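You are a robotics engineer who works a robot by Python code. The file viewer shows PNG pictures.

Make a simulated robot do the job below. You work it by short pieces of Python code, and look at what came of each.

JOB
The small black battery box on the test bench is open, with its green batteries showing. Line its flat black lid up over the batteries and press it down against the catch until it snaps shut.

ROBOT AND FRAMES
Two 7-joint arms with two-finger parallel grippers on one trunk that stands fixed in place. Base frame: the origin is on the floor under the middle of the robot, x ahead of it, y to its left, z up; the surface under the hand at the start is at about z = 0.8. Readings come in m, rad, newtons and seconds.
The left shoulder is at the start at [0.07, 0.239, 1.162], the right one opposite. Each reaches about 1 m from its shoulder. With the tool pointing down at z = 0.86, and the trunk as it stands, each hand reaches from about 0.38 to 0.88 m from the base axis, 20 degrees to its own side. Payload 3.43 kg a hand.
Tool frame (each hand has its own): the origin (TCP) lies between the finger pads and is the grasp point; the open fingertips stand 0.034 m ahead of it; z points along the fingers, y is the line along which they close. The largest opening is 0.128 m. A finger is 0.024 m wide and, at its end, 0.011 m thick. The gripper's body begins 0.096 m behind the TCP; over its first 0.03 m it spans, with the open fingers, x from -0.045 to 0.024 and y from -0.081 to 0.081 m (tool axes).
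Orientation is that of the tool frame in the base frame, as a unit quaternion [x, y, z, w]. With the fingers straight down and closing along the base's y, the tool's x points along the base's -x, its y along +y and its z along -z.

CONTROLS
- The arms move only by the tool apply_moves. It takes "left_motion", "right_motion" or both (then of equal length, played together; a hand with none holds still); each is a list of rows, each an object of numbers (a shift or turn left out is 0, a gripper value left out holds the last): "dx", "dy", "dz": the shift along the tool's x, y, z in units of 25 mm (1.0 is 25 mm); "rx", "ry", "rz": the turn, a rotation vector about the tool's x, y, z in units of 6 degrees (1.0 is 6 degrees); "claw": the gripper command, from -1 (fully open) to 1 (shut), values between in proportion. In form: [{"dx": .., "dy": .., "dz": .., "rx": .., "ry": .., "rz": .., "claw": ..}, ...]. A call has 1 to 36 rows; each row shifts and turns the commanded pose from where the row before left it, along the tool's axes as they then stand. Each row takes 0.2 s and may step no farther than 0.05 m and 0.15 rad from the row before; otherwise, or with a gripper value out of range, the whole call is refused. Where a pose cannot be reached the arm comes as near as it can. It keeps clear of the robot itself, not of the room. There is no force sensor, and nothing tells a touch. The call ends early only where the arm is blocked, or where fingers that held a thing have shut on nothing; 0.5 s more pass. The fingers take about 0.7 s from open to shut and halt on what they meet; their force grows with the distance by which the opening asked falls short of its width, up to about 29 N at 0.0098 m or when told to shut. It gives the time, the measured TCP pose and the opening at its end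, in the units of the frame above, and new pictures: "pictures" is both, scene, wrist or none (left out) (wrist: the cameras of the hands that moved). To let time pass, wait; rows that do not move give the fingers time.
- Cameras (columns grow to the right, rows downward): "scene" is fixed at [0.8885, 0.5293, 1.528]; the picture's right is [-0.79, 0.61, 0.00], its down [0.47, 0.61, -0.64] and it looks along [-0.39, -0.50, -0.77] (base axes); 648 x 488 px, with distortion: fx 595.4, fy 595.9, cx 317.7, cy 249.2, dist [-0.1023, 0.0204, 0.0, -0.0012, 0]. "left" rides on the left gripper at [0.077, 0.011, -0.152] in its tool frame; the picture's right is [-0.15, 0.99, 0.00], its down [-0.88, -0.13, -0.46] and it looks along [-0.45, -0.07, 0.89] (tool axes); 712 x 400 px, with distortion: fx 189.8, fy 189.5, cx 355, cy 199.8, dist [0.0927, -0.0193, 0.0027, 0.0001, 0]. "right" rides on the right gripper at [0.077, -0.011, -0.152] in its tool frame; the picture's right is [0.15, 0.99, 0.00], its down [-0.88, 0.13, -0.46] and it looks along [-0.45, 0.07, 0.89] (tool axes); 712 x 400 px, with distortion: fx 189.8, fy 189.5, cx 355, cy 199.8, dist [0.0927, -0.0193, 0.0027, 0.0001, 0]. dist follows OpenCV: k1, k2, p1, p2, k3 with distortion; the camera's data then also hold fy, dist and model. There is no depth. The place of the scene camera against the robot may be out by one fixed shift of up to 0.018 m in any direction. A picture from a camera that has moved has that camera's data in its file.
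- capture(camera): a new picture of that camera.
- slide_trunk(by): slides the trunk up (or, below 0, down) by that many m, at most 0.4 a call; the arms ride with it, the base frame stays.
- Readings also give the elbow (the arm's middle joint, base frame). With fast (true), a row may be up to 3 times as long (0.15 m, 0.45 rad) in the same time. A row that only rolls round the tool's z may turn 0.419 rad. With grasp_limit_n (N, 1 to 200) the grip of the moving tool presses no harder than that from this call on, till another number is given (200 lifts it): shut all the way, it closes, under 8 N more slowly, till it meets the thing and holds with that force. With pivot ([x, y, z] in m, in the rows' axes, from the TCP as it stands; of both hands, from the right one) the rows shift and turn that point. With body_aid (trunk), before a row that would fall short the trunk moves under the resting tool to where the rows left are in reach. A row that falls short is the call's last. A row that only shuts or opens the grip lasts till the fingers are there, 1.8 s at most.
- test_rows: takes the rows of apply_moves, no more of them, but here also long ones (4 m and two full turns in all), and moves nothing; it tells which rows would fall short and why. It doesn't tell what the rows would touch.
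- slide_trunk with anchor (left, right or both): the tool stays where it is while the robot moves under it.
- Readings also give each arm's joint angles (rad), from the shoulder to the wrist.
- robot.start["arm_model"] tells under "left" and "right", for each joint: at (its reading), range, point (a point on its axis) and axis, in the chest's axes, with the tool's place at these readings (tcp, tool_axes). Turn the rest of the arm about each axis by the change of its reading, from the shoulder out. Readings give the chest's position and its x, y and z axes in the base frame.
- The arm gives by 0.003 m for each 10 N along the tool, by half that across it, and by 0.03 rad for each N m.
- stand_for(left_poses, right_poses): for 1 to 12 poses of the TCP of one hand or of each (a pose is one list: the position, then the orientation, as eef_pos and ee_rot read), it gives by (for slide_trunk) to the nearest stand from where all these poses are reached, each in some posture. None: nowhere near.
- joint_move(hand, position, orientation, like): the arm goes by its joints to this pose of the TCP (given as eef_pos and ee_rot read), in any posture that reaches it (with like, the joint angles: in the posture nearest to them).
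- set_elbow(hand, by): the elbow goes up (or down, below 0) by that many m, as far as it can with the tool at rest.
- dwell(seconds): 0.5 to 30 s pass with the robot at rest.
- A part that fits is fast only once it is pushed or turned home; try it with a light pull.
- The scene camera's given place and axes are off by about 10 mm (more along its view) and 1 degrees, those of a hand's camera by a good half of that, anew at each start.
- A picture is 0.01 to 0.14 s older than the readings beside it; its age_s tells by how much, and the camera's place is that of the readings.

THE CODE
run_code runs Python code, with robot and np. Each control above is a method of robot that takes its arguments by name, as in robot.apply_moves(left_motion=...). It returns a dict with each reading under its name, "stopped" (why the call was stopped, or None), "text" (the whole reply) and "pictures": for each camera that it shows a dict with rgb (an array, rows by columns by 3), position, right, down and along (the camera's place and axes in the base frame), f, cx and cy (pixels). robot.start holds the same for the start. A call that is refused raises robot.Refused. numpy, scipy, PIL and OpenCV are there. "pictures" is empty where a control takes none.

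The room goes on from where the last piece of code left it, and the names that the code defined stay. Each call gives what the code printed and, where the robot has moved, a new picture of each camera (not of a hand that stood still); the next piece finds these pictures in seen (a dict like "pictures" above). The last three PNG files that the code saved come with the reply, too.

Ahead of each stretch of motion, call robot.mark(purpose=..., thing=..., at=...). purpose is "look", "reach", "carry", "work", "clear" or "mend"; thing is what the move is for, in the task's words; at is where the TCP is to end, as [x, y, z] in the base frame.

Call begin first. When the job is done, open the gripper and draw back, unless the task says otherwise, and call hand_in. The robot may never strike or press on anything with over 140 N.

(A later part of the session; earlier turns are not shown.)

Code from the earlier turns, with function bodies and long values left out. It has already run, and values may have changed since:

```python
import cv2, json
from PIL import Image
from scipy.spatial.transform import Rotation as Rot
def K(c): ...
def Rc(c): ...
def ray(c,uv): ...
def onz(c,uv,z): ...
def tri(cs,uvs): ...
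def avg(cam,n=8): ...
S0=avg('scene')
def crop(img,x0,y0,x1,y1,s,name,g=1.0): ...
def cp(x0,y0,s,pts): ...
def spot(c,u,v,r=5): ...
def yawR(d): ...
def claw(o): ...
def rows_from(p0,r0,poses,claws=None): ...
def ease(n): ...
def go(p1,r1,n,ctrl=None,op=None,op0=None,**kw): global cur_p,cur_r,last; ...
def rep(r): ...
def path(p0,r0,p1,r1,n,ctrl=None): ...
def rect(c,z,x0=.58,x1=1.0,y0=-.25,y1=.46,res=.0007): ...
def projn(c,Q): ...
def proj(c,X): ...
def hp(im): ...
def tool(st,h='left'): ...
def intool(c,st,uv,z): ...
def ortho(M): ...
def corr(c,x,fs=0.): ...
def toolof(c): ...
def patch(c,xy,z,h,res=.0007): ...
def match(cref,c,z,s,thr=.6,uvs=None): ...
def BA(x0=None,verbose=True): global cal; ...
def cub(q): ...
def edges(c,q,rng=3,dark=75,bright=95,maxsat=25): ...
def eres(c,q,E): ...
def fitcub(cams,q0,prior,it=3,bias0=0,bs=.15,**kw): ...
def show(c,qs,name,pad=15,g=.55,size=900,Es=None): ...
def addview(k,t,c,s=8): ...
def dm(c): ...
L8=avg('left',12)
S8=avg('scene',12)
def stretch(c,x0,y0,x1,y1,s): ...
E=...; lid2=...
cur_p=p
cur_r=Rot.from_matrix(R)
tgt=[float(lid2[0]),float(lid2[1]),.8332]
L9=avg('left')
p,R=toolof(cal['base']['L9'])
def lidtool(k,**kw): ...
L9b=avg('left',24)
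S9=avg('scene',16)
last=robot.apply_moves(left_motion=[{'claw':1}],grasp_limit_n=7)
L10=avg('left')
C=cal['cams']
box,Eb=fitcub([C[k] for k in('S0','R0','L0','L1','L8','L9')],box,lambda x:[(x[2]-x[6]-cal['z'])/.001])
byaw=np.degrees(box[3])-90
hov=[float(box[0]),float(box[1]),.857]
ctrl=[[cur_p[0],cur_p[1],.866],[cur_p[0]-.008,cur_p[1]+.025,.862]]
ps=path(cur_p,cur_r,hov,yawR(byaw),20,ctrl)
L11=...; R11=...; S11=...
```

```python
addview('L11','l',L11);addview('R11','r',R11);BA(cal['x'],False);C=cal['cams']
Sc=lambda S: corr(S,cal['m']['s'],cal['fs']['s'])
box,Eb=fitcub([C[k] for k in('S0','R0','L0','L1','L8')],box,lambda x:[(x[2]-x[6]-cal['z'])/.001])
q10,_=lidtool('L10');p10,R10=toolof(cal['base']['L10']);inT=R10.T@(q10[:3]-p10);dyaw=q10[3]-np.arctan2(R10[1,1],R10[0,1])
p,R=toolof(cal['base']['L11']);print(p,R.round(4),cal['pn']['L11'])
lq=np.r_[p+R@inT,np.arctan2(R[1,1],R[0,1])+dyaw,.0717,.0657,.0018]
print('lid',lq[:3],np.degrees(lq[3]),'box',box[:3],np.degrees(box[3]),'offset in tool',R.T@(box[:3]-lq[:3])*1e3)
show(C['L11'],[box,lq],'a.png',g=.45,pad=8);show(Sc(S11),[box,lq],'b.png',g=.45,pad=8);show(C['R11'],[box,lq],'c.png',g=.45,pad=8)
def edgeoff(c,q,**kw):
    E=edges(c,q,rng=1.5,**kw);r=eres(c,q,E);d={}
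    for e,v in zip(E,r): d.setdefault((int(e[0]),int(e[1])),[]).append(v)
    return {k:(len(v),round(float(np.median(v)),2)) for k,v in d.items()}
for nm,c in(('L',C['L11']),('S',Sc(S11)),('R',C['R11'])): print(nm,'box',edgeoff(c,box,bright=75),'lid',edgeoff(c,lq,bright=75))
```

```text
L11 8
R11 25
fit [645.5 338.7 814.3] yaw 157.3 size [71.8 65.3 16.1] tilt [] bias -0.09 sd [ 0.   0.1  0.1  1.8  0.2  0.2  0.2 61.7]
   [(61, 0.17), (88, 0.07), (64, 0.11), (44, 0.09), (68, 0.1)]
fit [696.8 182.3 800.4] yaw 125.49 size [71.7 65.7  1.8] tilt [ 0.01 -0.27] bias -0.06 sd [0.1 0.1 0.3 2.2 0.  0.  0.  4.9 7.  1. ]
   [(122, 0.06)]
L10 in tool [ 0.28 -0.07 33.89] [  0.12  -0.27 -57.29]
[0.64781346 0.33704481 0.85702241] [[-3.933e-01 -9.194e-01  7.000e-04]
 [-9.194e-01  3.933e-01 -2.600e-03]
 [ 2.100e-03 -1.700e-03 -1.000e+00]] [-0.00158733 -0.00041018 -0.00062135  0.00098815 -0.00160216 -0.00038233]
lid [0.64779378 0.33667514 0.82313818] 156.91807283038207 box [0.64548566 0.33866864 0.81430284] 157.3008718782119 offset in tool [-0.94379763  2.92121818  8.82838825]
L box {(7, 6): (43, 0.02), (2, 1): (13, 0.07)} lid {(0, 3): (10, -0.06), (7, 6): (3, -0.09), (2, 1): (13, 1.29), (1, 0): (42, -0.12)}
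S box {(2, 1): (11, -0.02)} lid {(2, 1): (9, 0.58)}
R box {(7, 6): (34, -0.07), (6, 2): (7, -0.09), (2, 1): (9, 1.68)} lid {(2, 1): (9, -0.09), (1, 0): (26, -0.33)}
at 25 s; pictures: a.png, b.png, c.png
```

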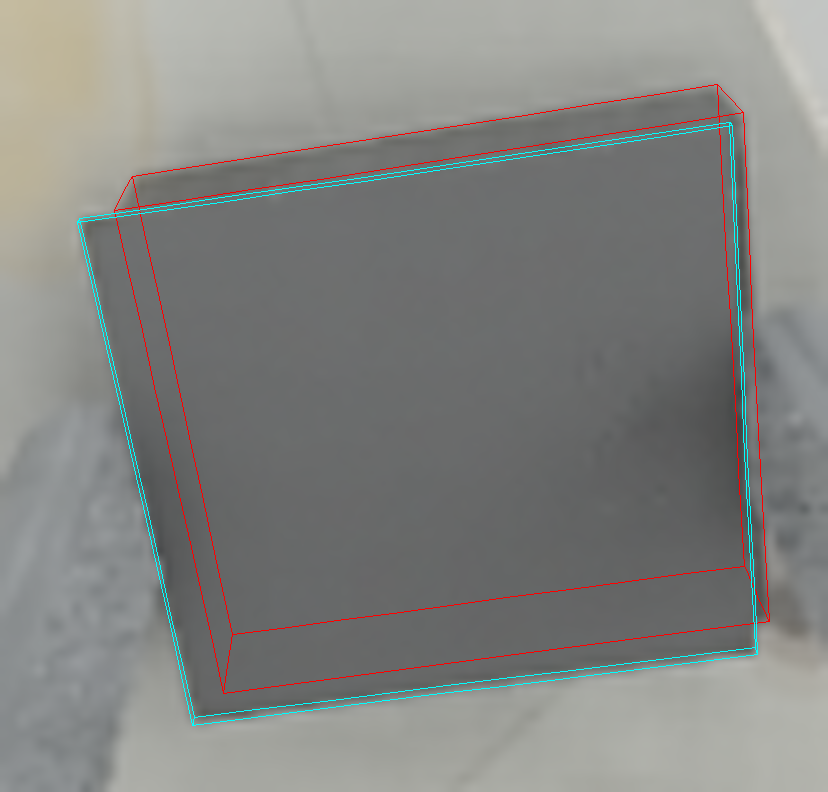

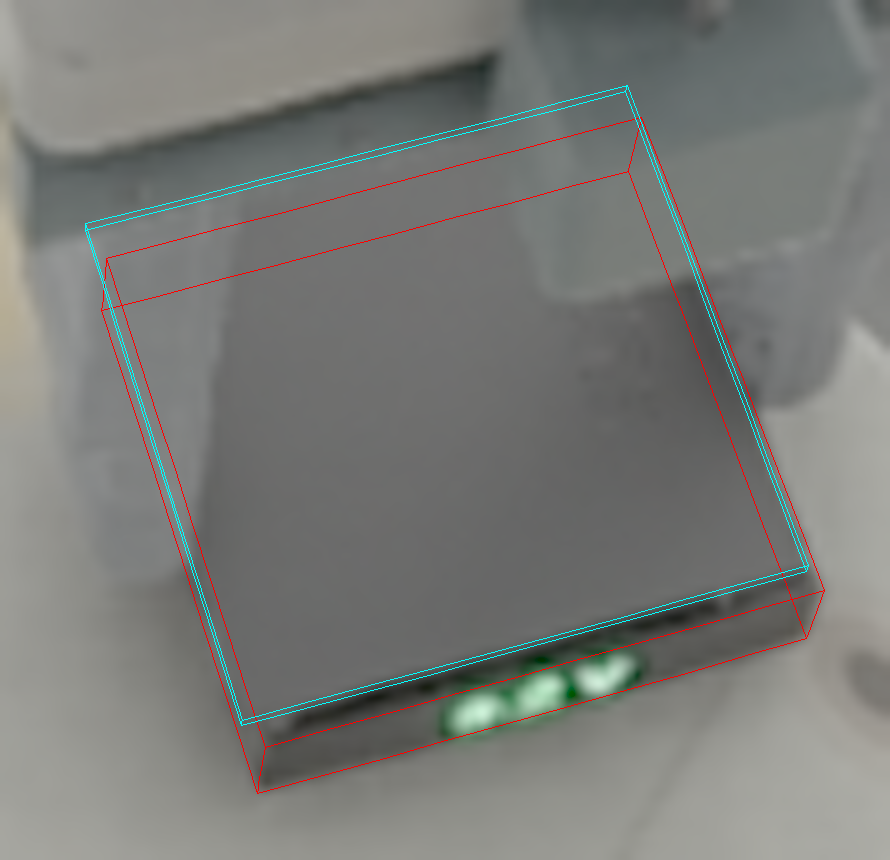

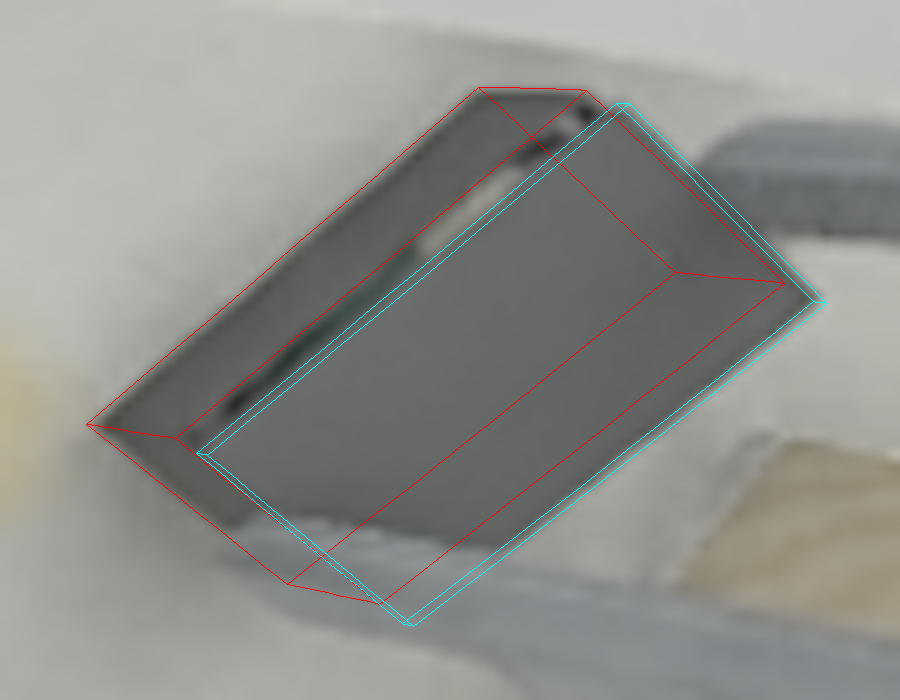

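```python
d=np.r_[box[:2]-lq[:2],-.005]
cur_p=p.copy();cur_r=Rot.from_matrix(R)
robot.mark(purpose='carry',thing='flat black lid',at=[float(box[0]),float(box[1]),.8503])
go(cur_p+d,yawR(np.degrees(box[3]-dyaw)-90),4,ctrl=[cur_p+[d[0],d[1],-.001]])
def look(k):
    global box,lq,p,R,C,Lx,Sx,Rx
    Lx=avg('left');Sx=avg('scene');Rx=avg('right')
    addview('L'+k,'l',Lx);addview('R'+k,'r',Rx);BA(cal['x'],False);C=cal['cams']
    box,Eb=fitcub([C[k] for k in('S0','R0','L0','L1','L8')],box,lambda x:[(x[2]-x[6]-cal['z'])/.001])
    p,R=toolof(cal['base']['L'+k]);print(p,R.round(4),(cal['pn']['L'+k]*1e3).round(1))
    lq=np.r_[p+R@inT,np.arctan2(R[1,1],R[0,1])+dyaw,.0717,.0657,.0018]
    print('lid',lq[:3],np.degrees(lq[3]),'box',box[:3],np.degrees(box[3]),'offset in tool',R.T@(box[:3]-lq[:3])*1e3)
    for nm,c in(('L',C['L'+k]),('S',Sc(Sx)),('R',C['R'+k])): print(nm,'box',edgeoff(c,box,bright=75),'lid',edgeoff(c,lq,bright=75))
    show(C['L'+k],[box,lq],'a.png',g=.45,pad=8);show(Sc(Sx),[box,lq],'b.png',g=.45,pad=8);show(C['R'+k],[box,lq],'c.png',g=.45,pad=8)
look('12')
```

```text
stopped None t 26.0 pos [0.6452, 0.3401, 0.8522] err mm [-0.3  1.1  0.2] rot err deg [-0.16  0.03  0.19] open 0.0716 q [1.449, 0.864, -1.553, 1.607, 1.485, -1.494, 1.925] chest [0.0054, -0.0, 1.1554]
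L12 7
R12 25
fit [645.3 338.6 814.2] yaw 157.32 size [71.8 65.4 16. ] tilt [] bias -0.09 sd [ 0.   0.1  0.1  1.8  0.2  0.2  0.2 61.7]
   [(59, 0.15), (88, 0.07), (64, 0.11), (44, 0.09), (68, 0.1)]
[0.6443298  0.33955832 0.85294913] [[-3.842e-01 -9.232e-01 -1.200e-03]
 [-9.232e-01  3.842e-01 -2.100e-03]
 [ 2.400e-03  3.000e-04 -1.000e+00]] [-0.2  0.3 -0.1 -0.2 -0.5 -0.2]
lid [0.64424869 0.33920766 0.81906479] 157.48424406200485 box [0.64534057 0.33864478 0.81421656] 157.323820027889 offset in tool [ 0.08871787 -1.22574804  4.84810298]
L box {(0, 3): (9, -0.17), (7, 6): (44, -0.2), (2, 1): (16, 1.91), (1, 0): (41, 2.12)} lid {(0, 3): (9, -0.02), (2, 1): (16, -0.09), (1, 0): (42, -0.09)}
S box {(2, 1): (9, 1.86), (5, 4): (4, -2.25)} lid {(2, 1): (8, -0.12), (5, 4): (10, 2.16)}
R box {(7, 6): (34, -0.26), (6, 2): (7, 0.06), (1, 0): (23, 2.01), (0, 4): (6, 1.6)} lid {(7, 6): (1, 1.75), (2, 1): (9, -0.29), (1, 0): (25, -0.39)}
at 26 s; pictures: scene, left, a.png, b.png, c.png
```

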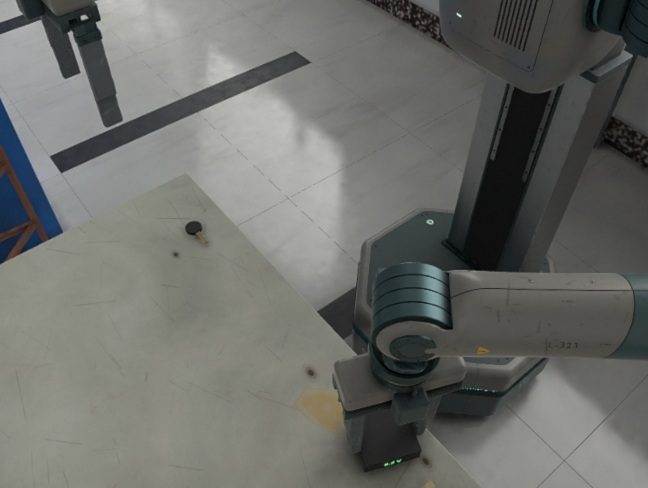

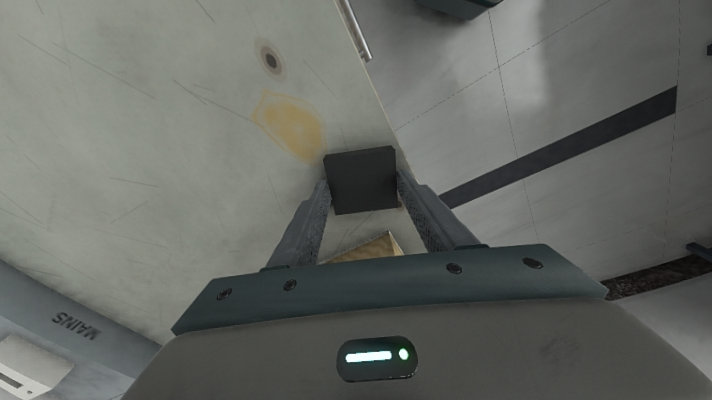

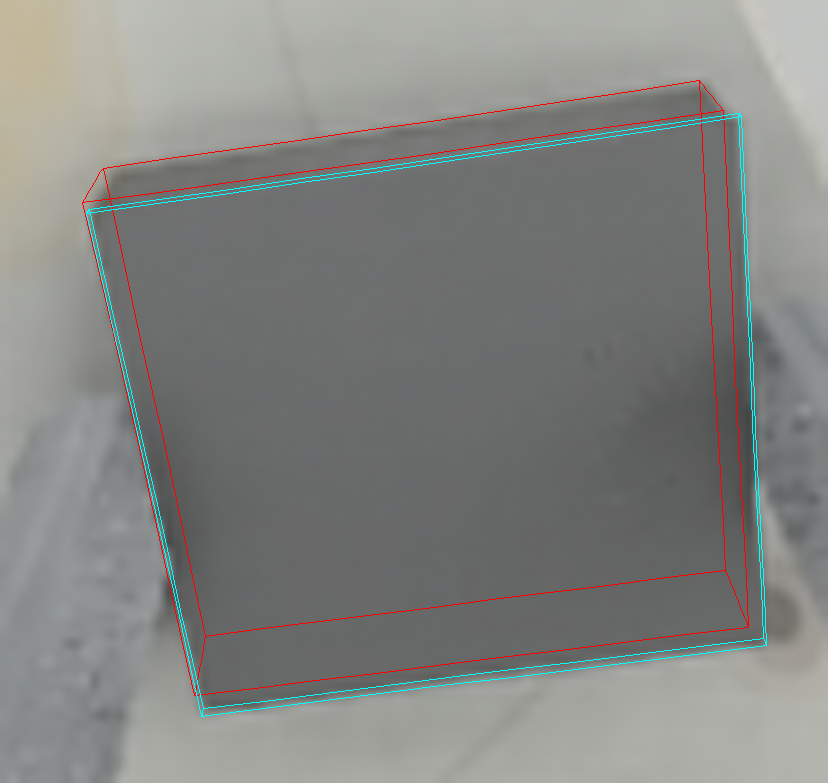

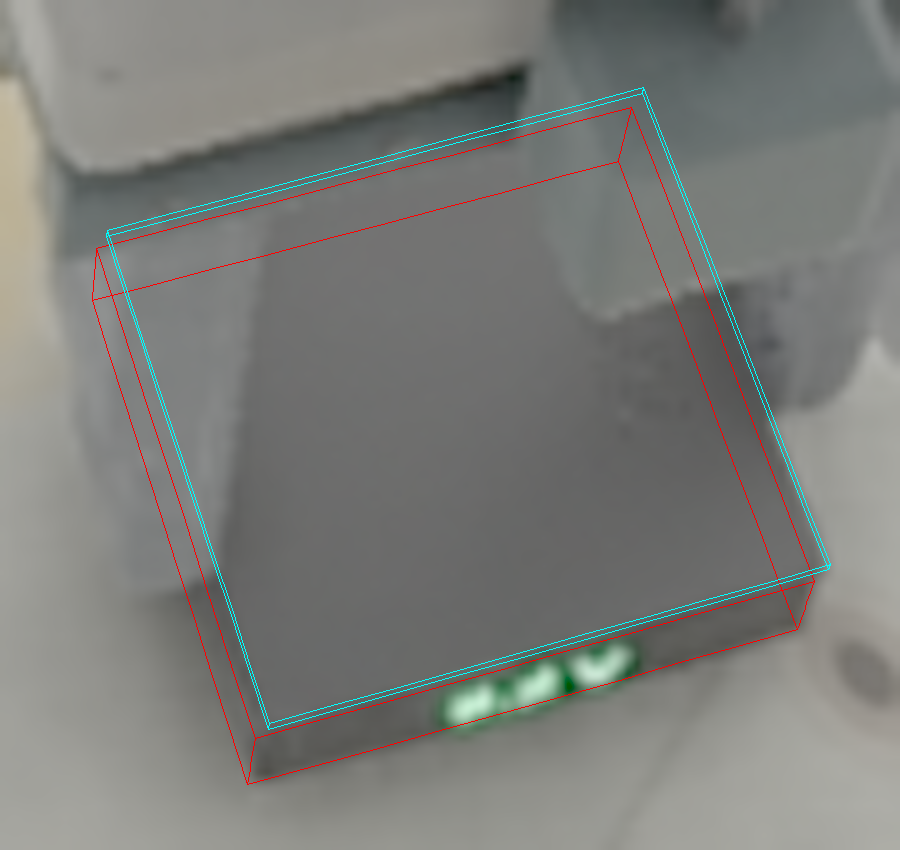

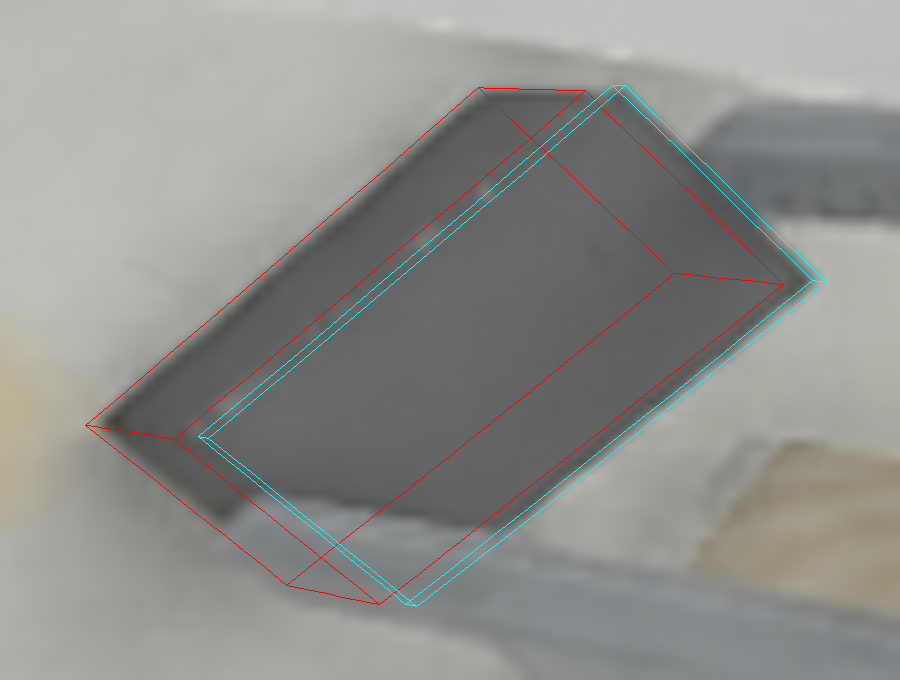

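```python
def disp(S):
    f=S['f32'][452:472,378:408];w=np.clip(f[...,1]-f[...,0]-30,0,None)*(f[...,1]>110);yy,xx=np.mgrid[452:472,378:408];return (np.array([(w*xx).sum(),(w*yy).sum()])/w.sum()).round(2)
print('display',disp(S0),disp(S11),disp(Sx))
d=np.r_[(box[:2]-lq[:2])*.8,-.0026]
robot.mark(purpose='carry',thing='flat black lid',at=[float(box[0]),float(box[1]),.8503])
go(cur_p+d,cur_r,3,ctrl=[cur_p+[d[0],d[1],-.0005]])
look('13');print('display',disp(Sx))
```

```text
display [390.63 462.27] [390.63 462.27] [390.76 462.58]
stopped None t 26.8 pos [0.6454, 0.3402, 0.852] err mm [-1.   1.6  2.6] rot err deg [-0.16  0.03  0.19] open 0.0716 q [1.447, 0.862, -1.553, 1.604, 1.485, -1.494, 1.923] chest [0.0049, 0.0007, 1.1557]
L13 7
R13 25
fit [645.3 338.6 814.2] yaw 157.33 size [71.7 65.4 16. ] tilt [] bias -0.09 sd [ 0.1  0.1  0.1  1.8  0.2  0.2  0.2 61.6]
   [(58, 0.15), (87, 0.07), (64, 0.11), (43, 0.08), (68, 0.09)]
[0.64440912 0.33961775 0.85273833] [[-0.3837 -0.9234 -0.0019]
 [-0.9234  0.3837 -0.0015]
 [ 0.0021  0.0012 -1.    ]] [-0.1  0.3 -0.1 -0.2 -0.5 -0.2]
lid [0.6443025  0.33928602 0.81885388] 157.5166448272188 box [0.6452584  0.3386101  0.81420262] 157.33036291952126 offset in tool [ 0.24748265 -1.14768865  4.65041517]
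L box {(0, 3): (6, -0.2), (7, 6): (44, -0.2), (2, 1): (14, 1.83), (1, 0): (40, 2.16)} lid {(0, 3): (7, -0.04), (2, 1): (12, -0.03), (1, 0): (42, -0.09)}
S box {(2, 1): (9, 1.75), (5, 4): (4, -2.19)} lid {(2, 1): (9, -0.13), (5, 4): (10, 2.06)}
R box {(7, 6): (34, -0.23), (6, 2): (7, 0.11), (2, 1): (3, 2.45), (1, 0): (22, 2.05), (0, 4): (6, 1.69)} lid {(7, 6): (1, 1.78), (2, 1): (10, -0.26), (1, 0): (25, -0.35)}
display [391.07 462.57]
at 27 s; pictures: scene, a.png, b.png, c.png
```

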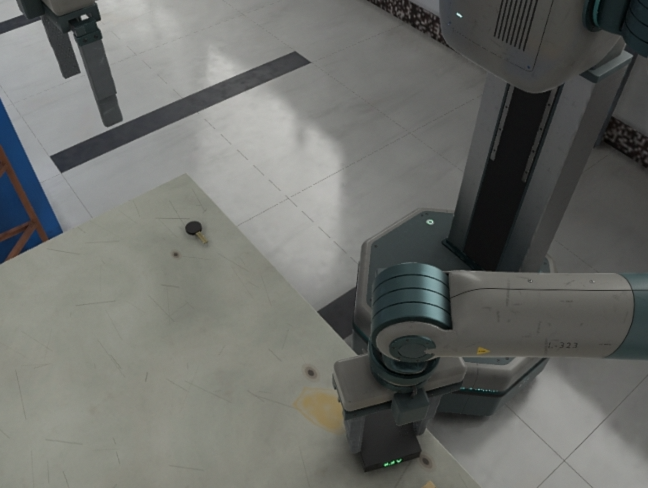

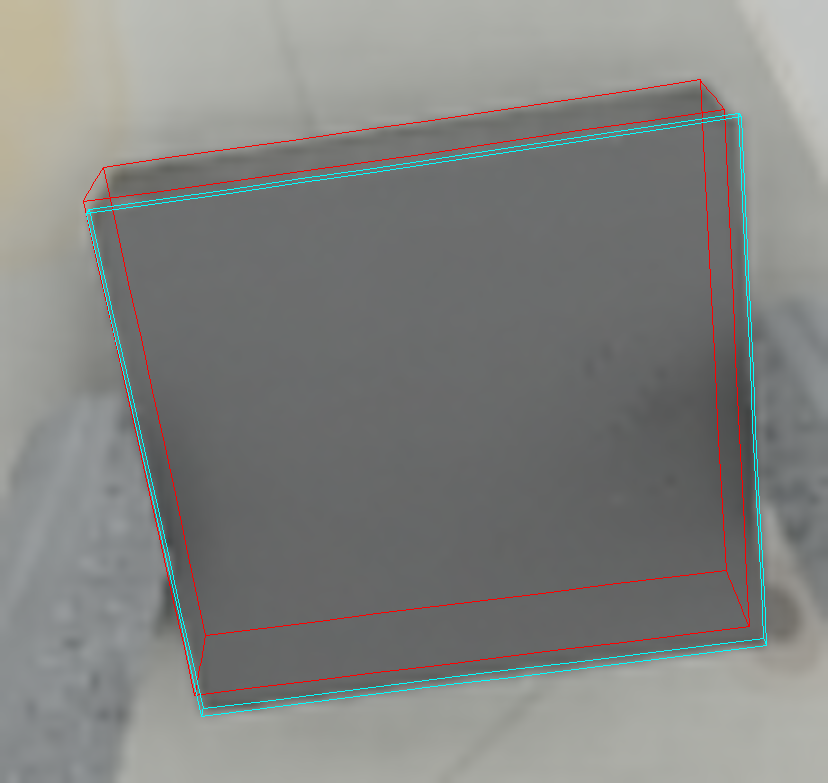

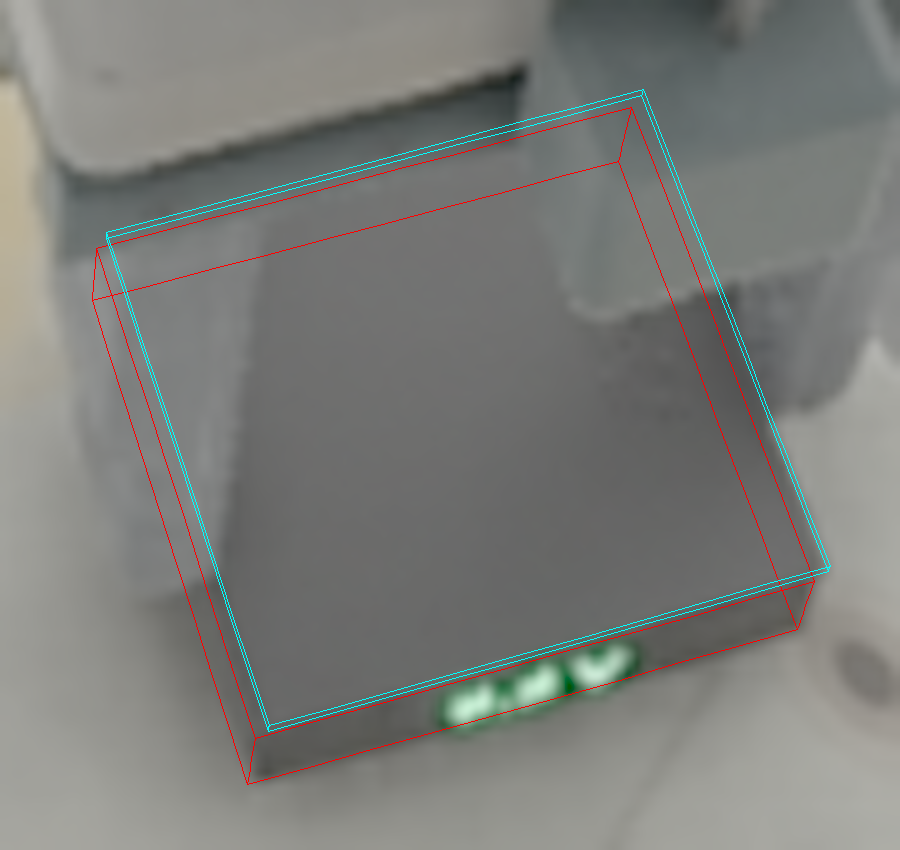

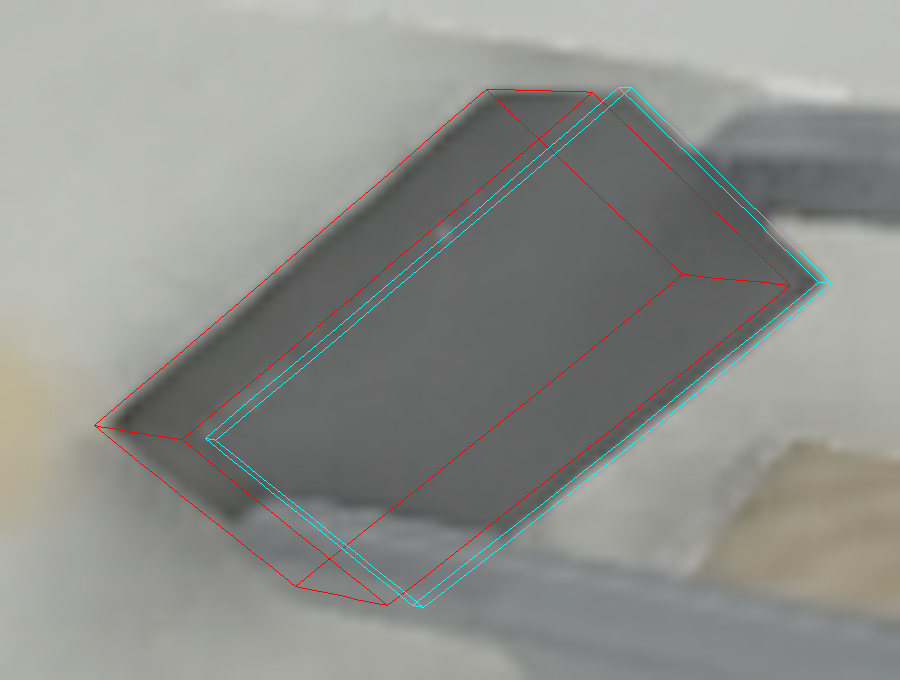

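```python
def big(img,x0,y0,x1,y1,s,g=.45):
    c=cv2.resize(img[y0:y1,x0:x1].astype(np.float32),None,fx=s,fy=s,interpolation=cv2.INTER_CUBIC)
    return np.clip((255*(np.clip(c,0,255)/255)**g-50)*1.8,0,255).astype(np.uint8)
L13,S13,R13=Lx,Sx,Rx
Image.fromarray(np.hstack([big(c['f32'],580,100,670,170,8) for c in(R11,R13)])).save('a.png')
Image.fromarray(np.hstack([big(c['f32'],342,415,432,482,8) for c in(S11,S13)])).save('b.png')
Image.fromarray(np.hstack([big(c['f32'],315,135,405,225,8) for c in(L11,L13)])).save('c.png')
def along(c,q,key,**kw):
    E=[e for e in edges(c,q,rng=2,**kw) if set(e[:2])==set(key)];return eres(c,q,E).round(2)
for k,S in(('11',S11),('13',S13)):
    print(k)
    print(' L76',along(C['L'+k],box,(7,6),bright=60)[::3])
    for key in((7,6),(4,7),(6,2)): print(' R',key,along(C['R'+k],box,key,bright=55)[::2])
    for key in((5,4),(4,7)): print(' S',key,along(Sc(S),box,key,bright=40))
```

```text
11
 L76 [ 0.08 -0.04  0.03  0.07 -0.13 -0.01  0.22 -0.03 -0.01  0.16 -0.06  0.04
 -0.    0.1  -0.13]
 R (7, 6) [-0.33 -0.17 -0.06 -0.09  0.   -0.09 -0.08 -0.2  -0.17  0.05 -0.05 -0.03
 -0.06 -0.23 -0.18 -0.08 -0.1 ]
 R (4, 7) [ 2.07 -0.09 -0.05 -0.21 -0.3 ]
 R (6, 2) [-0.15 -0.12 -0.07 -0.02]
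 S (5, 4) [ 0.21  0.12  0.3   0.45  0.32  0.21  0.11  0.03  0.36  0.3   0.24  0.22
 -2.69 -2.87  0.47 -2.93 -2.68 -2.39 -2.89 -2.77 -2.69  0.05  0.38  0.37
  0.5   0.32  0.16  0.28  0.09  0.02  0.25  0.1  -0.03  0.05]
 S (4, 7) [-0.1]
13
 L76 [-0.14 -0.12 -0.21 -0.31 -0.18 -0.18 -0.35 -0.07 -0.16 -0.2  -0.08 -0.24
 -0.19 -0.14 -0.32]
 R (7, 6) [-0.33 -0.2  -0.23 -0.12 -0.17 -0.34 -0.38 -0.31 -0.25 -0.15 -0.12 -0.22
 -0.39 -0.35 -0.15 -0.25 -0.33]
 R (4, 7) [-0.76 -0.47 -0.37 -0.55 -0.72]
 R (6, 2) [0.05 0.07 0.15 0.2 ]
 S (5, 4) [ 0.43  0.52  0.68  0.67  0.78  0.78  0.83  0.64  0.66  0.51  0.57 -2.48
 -2.16 -2.81  0.8  -2.6  -2.52 -1.96 -1.66 -2.78 -2.43 -2.42  0.75  0.66
  0.64  0.73  0.63  0.54  0.64  0.57  0.46  0.41  0.3 ]
 S (4, 7) [-0.66]
at 27 s; pictures: a.png, b.png, c.png
```

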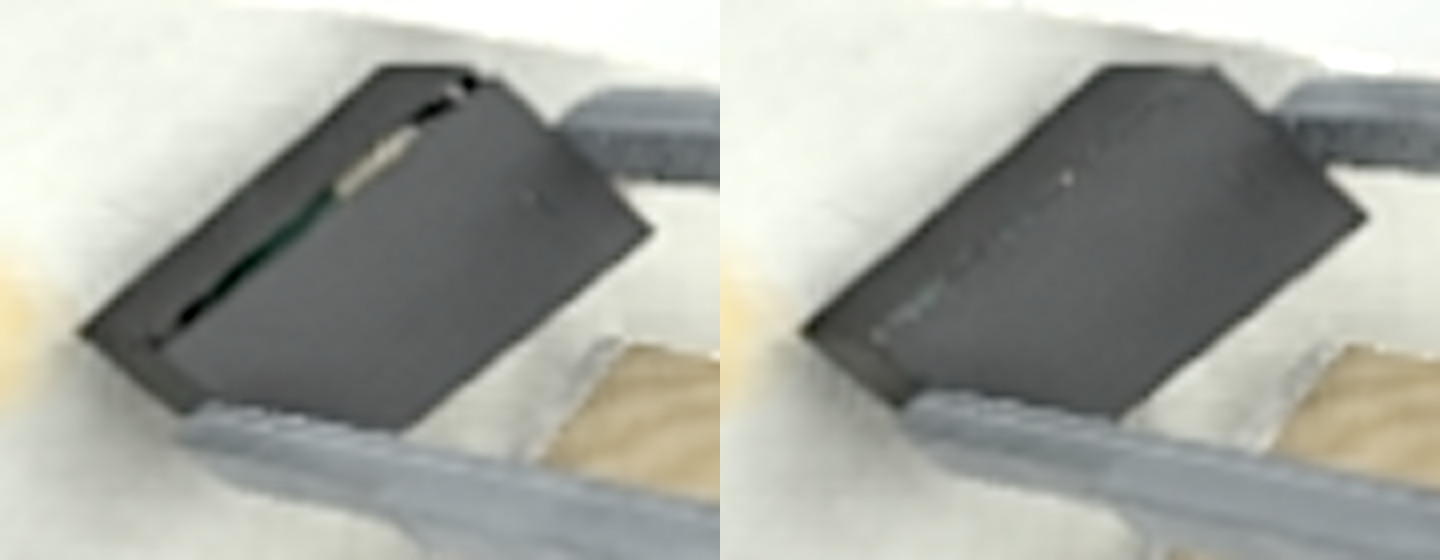

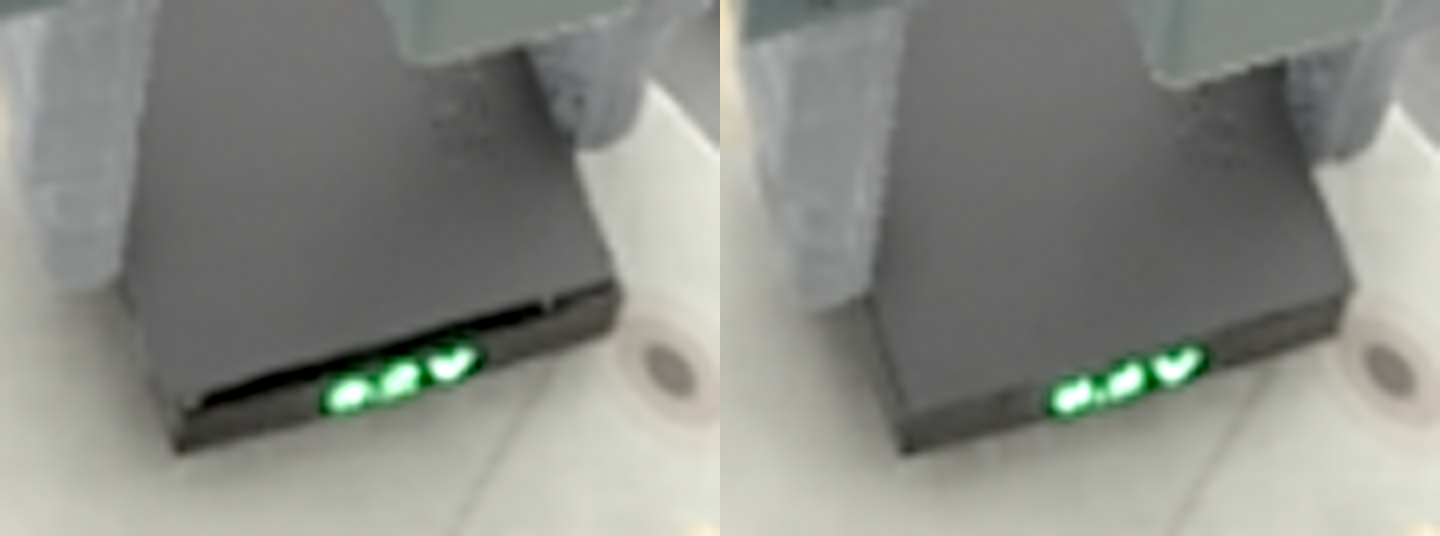

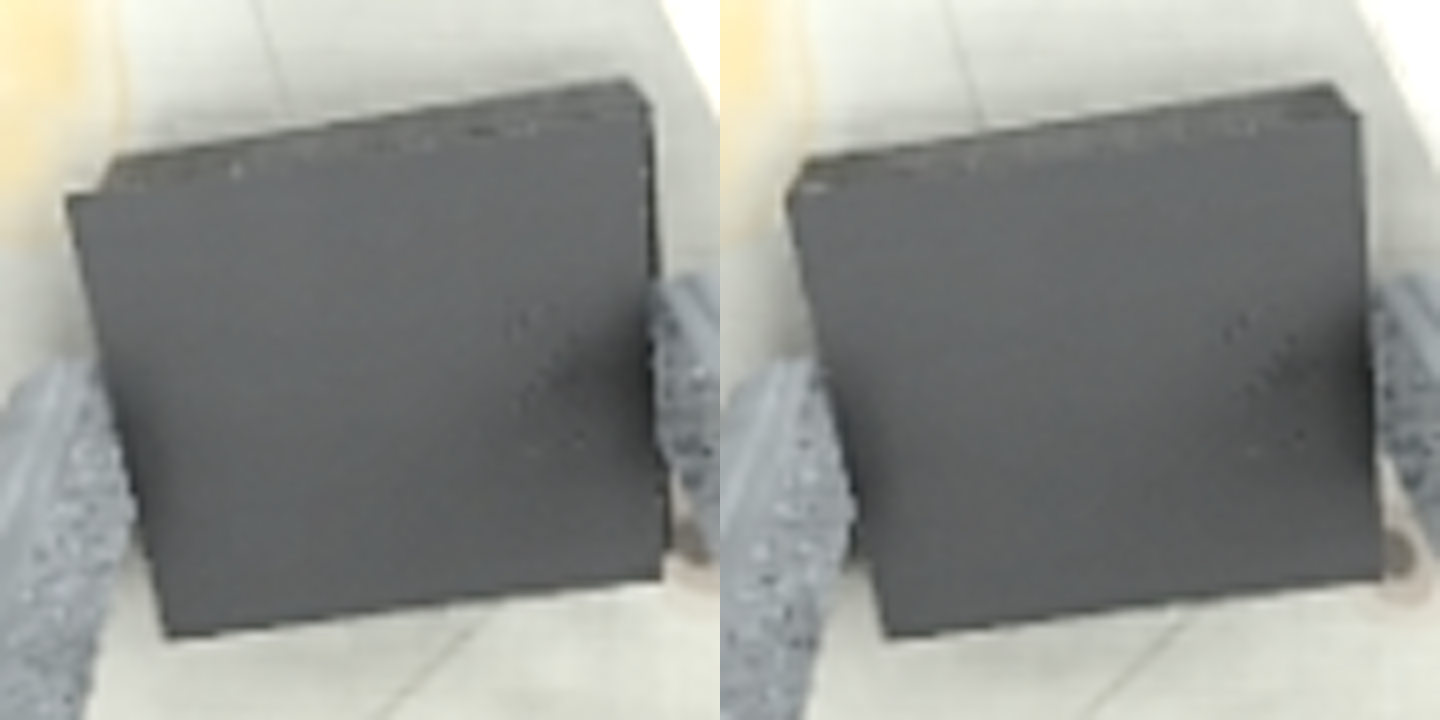

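```python
robot.mark(purpose='work',thing='flat black lid',at=[.645,.339,.8505])
go(cur_p+[0,0,-.004],cur_r,5,grasp_limit_n=24)
look('14');print('display',disp(Sx))
L14,S14,R14=Lx,Sx,Rx
def cmp(A,B):
    Image.fromarray(np.hstack([big(c['f32'],580,100,670,170,8) for c in(A[2],B[2])])).save('a.png')
    Image.fromarray(np.hstack([big(c['f32'],342,400,432,482,8) for c in(A[1],B[1])])).save('b.png')
    Image.fromarray(np.hstack([big(c['f32'],315,135,405,225,8) for c in(A[0],B[0])])).save('c.png')
cmp((L13,S13,R13),(L14,S14,R14))
```

```text
stopped None t 28.0 pos [0.6444, 0.3412, 0.8512] err mm [-2.   2.6  5.8] rot err deg [ 0.16 -0.03  0.45] open 0.0708 q [1.445, 0.859, -1.555, 1.602, 1.48, -1.494, 1.925] chest [0.0048, 0.0009, 1.155]
L14 7
R14 25
fit [645.4 338.4 814.2] yaw 157.32 size [71.7 65.4 15.9] tilt [] bias -0.07 sd [ 0.1  0.1  0.1  1.8  0.2  0.2  0.2 60.5]
   [(59, 0.15), (87, 0.07), (64, 0.1), (43, 0.08), (69, 0.1)]
[0.64501187 0.33890243 0.85140979] [[-3.828e-01 -9.238e-01  1.600e-03]
 [-9.238e-01  3.828e-01  2.700e-03]
 [-3.100e-03 -4.000e-04 -1.000e+00]] [ 0.9  0.3  0.4 -0.6  1.   0.5]
lid [0.64502432 0.33871253 0.81752408] 157.57279347505585 box [0.64538729 0.3384094  0.81421215] 157.31739495066924 offset in tool [ 0.15129197 -0.4499435   3.31167655]
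L box {(0, 3): (6, 0.32), (7, 6): (45, -0.08), (2, 1): (10, 0.9), (1, 0): (41, 1.69)} lid {(0, 3): (6, -0.05), (2, 1): (10, -0.04), (1, 0): (42, -0.02)}
S box {(2, 1): (9, 1.12), (5, 4): (4, -2.06)} lid {(2, 1): (9, -0.02), (5, 4): (10, 1.72)}
R box {(7, 6): (34, -0.17), (6, 2): (7, 0.04), (2, 1): (9, 1.65), (1, 0): (23, 1.47), (0, 4): (6, 1.88)} lid {(7, 6): (1, 2.13), (2, 1): (9, -0.12), (1, 0): (26, -0.2)}
display [391.07 462.63]
at 28 s; pictures: scene, a.png, b.png, c.png
```

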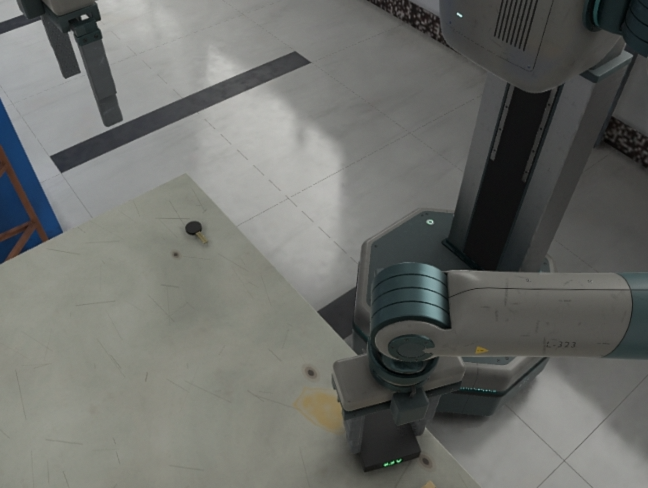

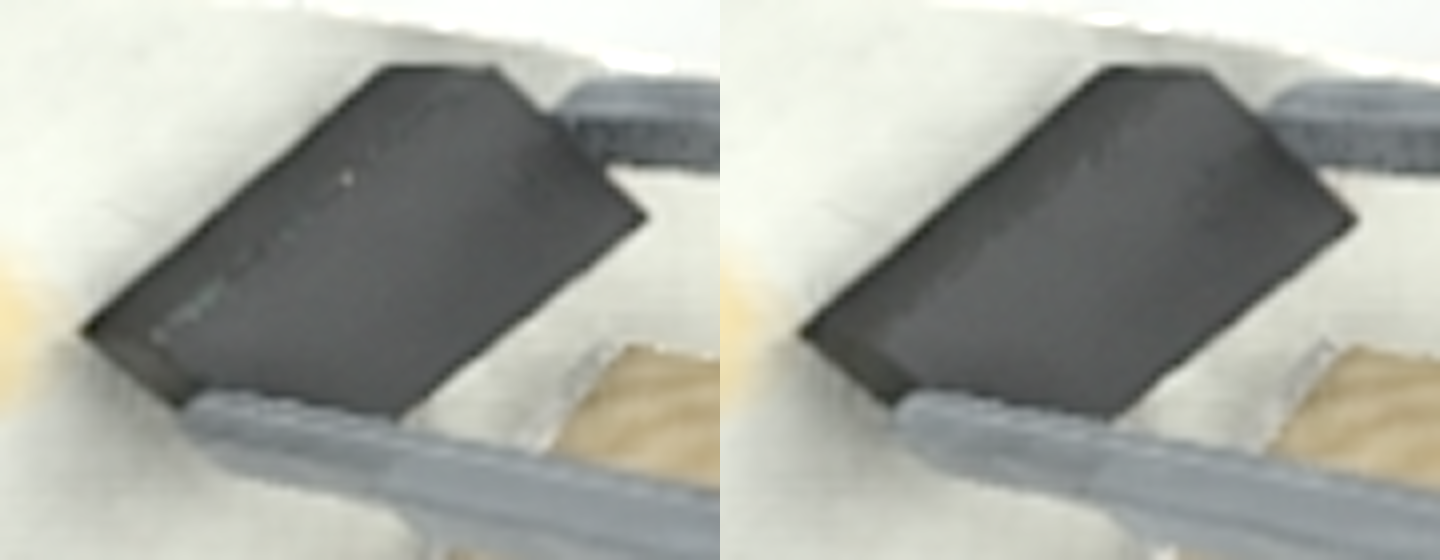

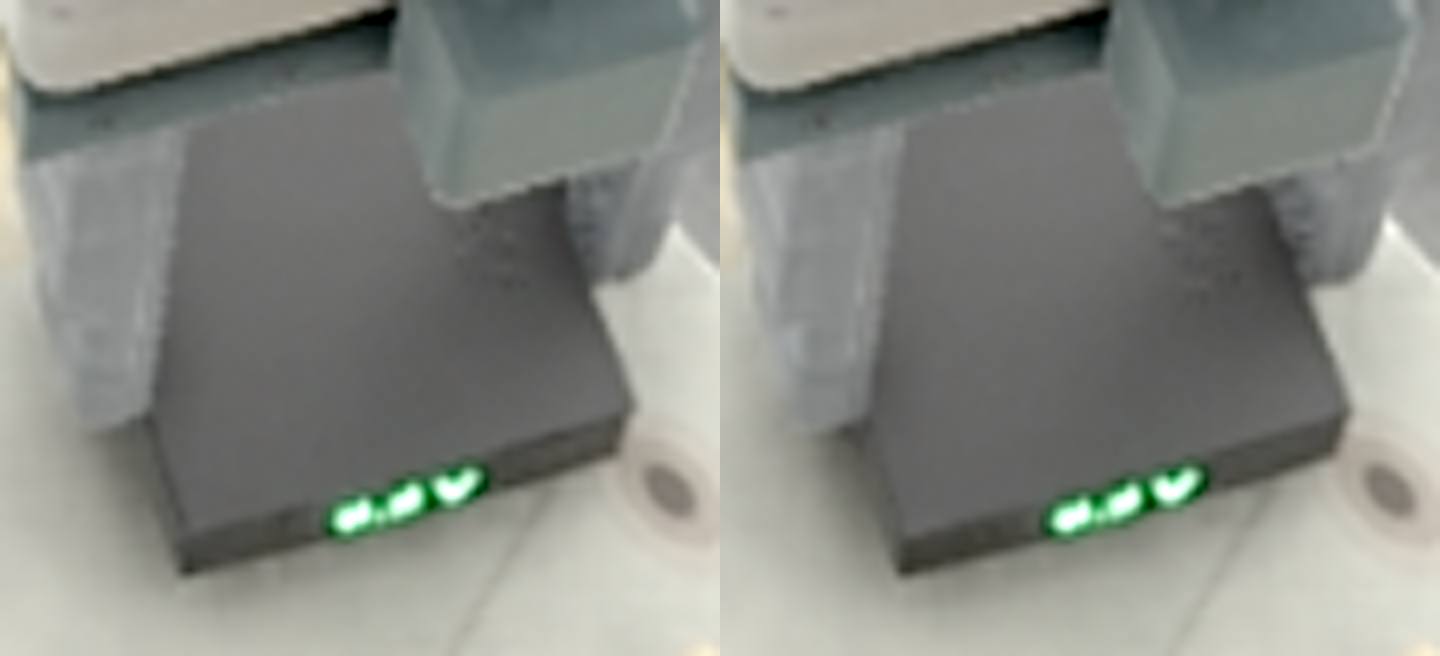

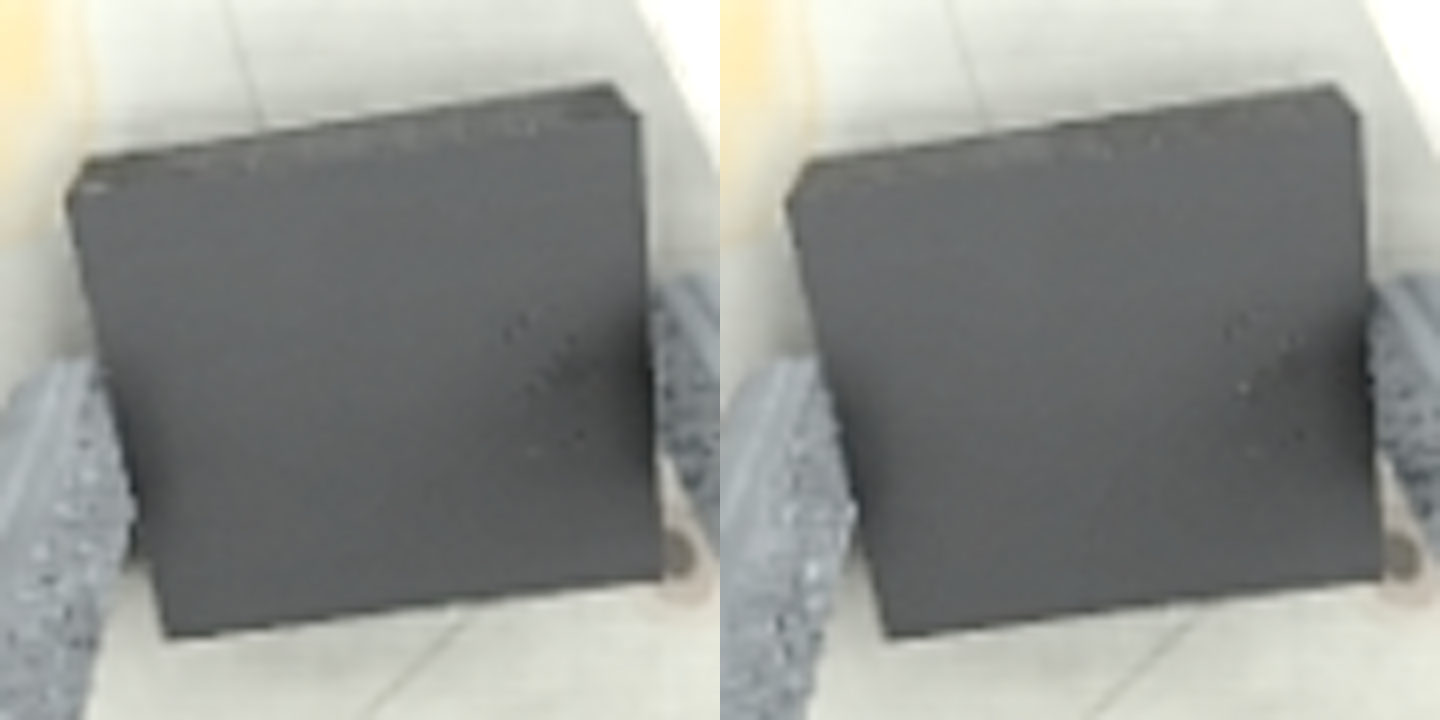

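```python
robot.mark(purpose='work',thing='flat black lid',at=[.645,.339,.8505])
go(cur_p+[0,0,-.0035],cur_r,3)
look('15');print('display',disp(Sx))
L15,S15,R15=Lx,Sx,Rx
print([(k,toolof(cal['base'][k])[0].round(4)) for k in('L10','L12','L13','L14','L15')])
cmp((L14,S14,R14),(L15,S15,R15))
```

```text
stopped None t 28.8 pos [0.6446, 0.341, 0.8512] err mm [-1.8  2.4  9.3] rot err deg [ 0.29 -0.22  0.35] open 0.0708 q [1.443, 0.855, -1.555, 1.6, 1.477, -1.494, 1.927] chest [0.0034, 0.0007, 1.1556]
L15 7
R15 25
fit [645.4 338.4 814.2] yaw 157.32 size [71.7 65.4 15.9] tilt [] bias -0.06 sd [ 0.1  0.1  0.1  1.8  0.2  0.2  0.2 60.3]
   [(59, 0.15), (87, 0.06), (64, 0.1), (43, 0.09), (68, 0.1)]
[0.64548832 0.33876353 0.85094973] [[-3.833e-01 -9.236e-01  1.500e-03]
 [-9.236e-01  3.833e-01  4.100e-03]
 [-4.400e-03  2.000e-04 -1.000e+00]] [ 0.2  0.1 -0.3  0.2 -0.2 -0.4]
lid [0.64549679 0.33862183 0.81706378] 157.54529729389958 box [0.64542393 0.33839679 0.81417401] 157.31513086741796 offset in tool [ 0.24836124 -0.01959617  2.88871821]
L box {(0, 3): (7, 0.59), (7, 6): (45, -0.1), (2, 1): (11, 0.46), (1, 0): (41, 1.58)} lid {(0, 3): (7, -0.02), (7, 6): (1, 2.02), (2, 1): (11, -0.03), (1, 0): (42, 0.0)}
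S box {(2, 1): (9, 0.89), (5, 4): (4, -2.15)} lid {(2, 1): (9, 0.19), (5, 4): (10, 1.48)}
R box {(7, 6): (34, -0.14), (6, 2): (7, -0.24), (2, 1): (8, 1.44), (1, 0): (24, 1.45), (0, 4): (6, 1.96)} lid {(7, 6): (1, 1.92), (2, 1): (8, 0.23), (1, 0): (25, -0.11)}
display [390.6  462.61]
[('L10', array([0.697 , 0.1824, 0.8342])), ('L12', array([0.6444, 0.3393, 0.8529])), ('L13', array([0.6446, 0.3394, 0.8527])), ('L14', array([0.6451, 0.3389, 0.8514])), ('L15', array([0.6455, 0.3388, 0.8509]))]
at 29 s; pictures: scene, a.png, b.png, c.png
```

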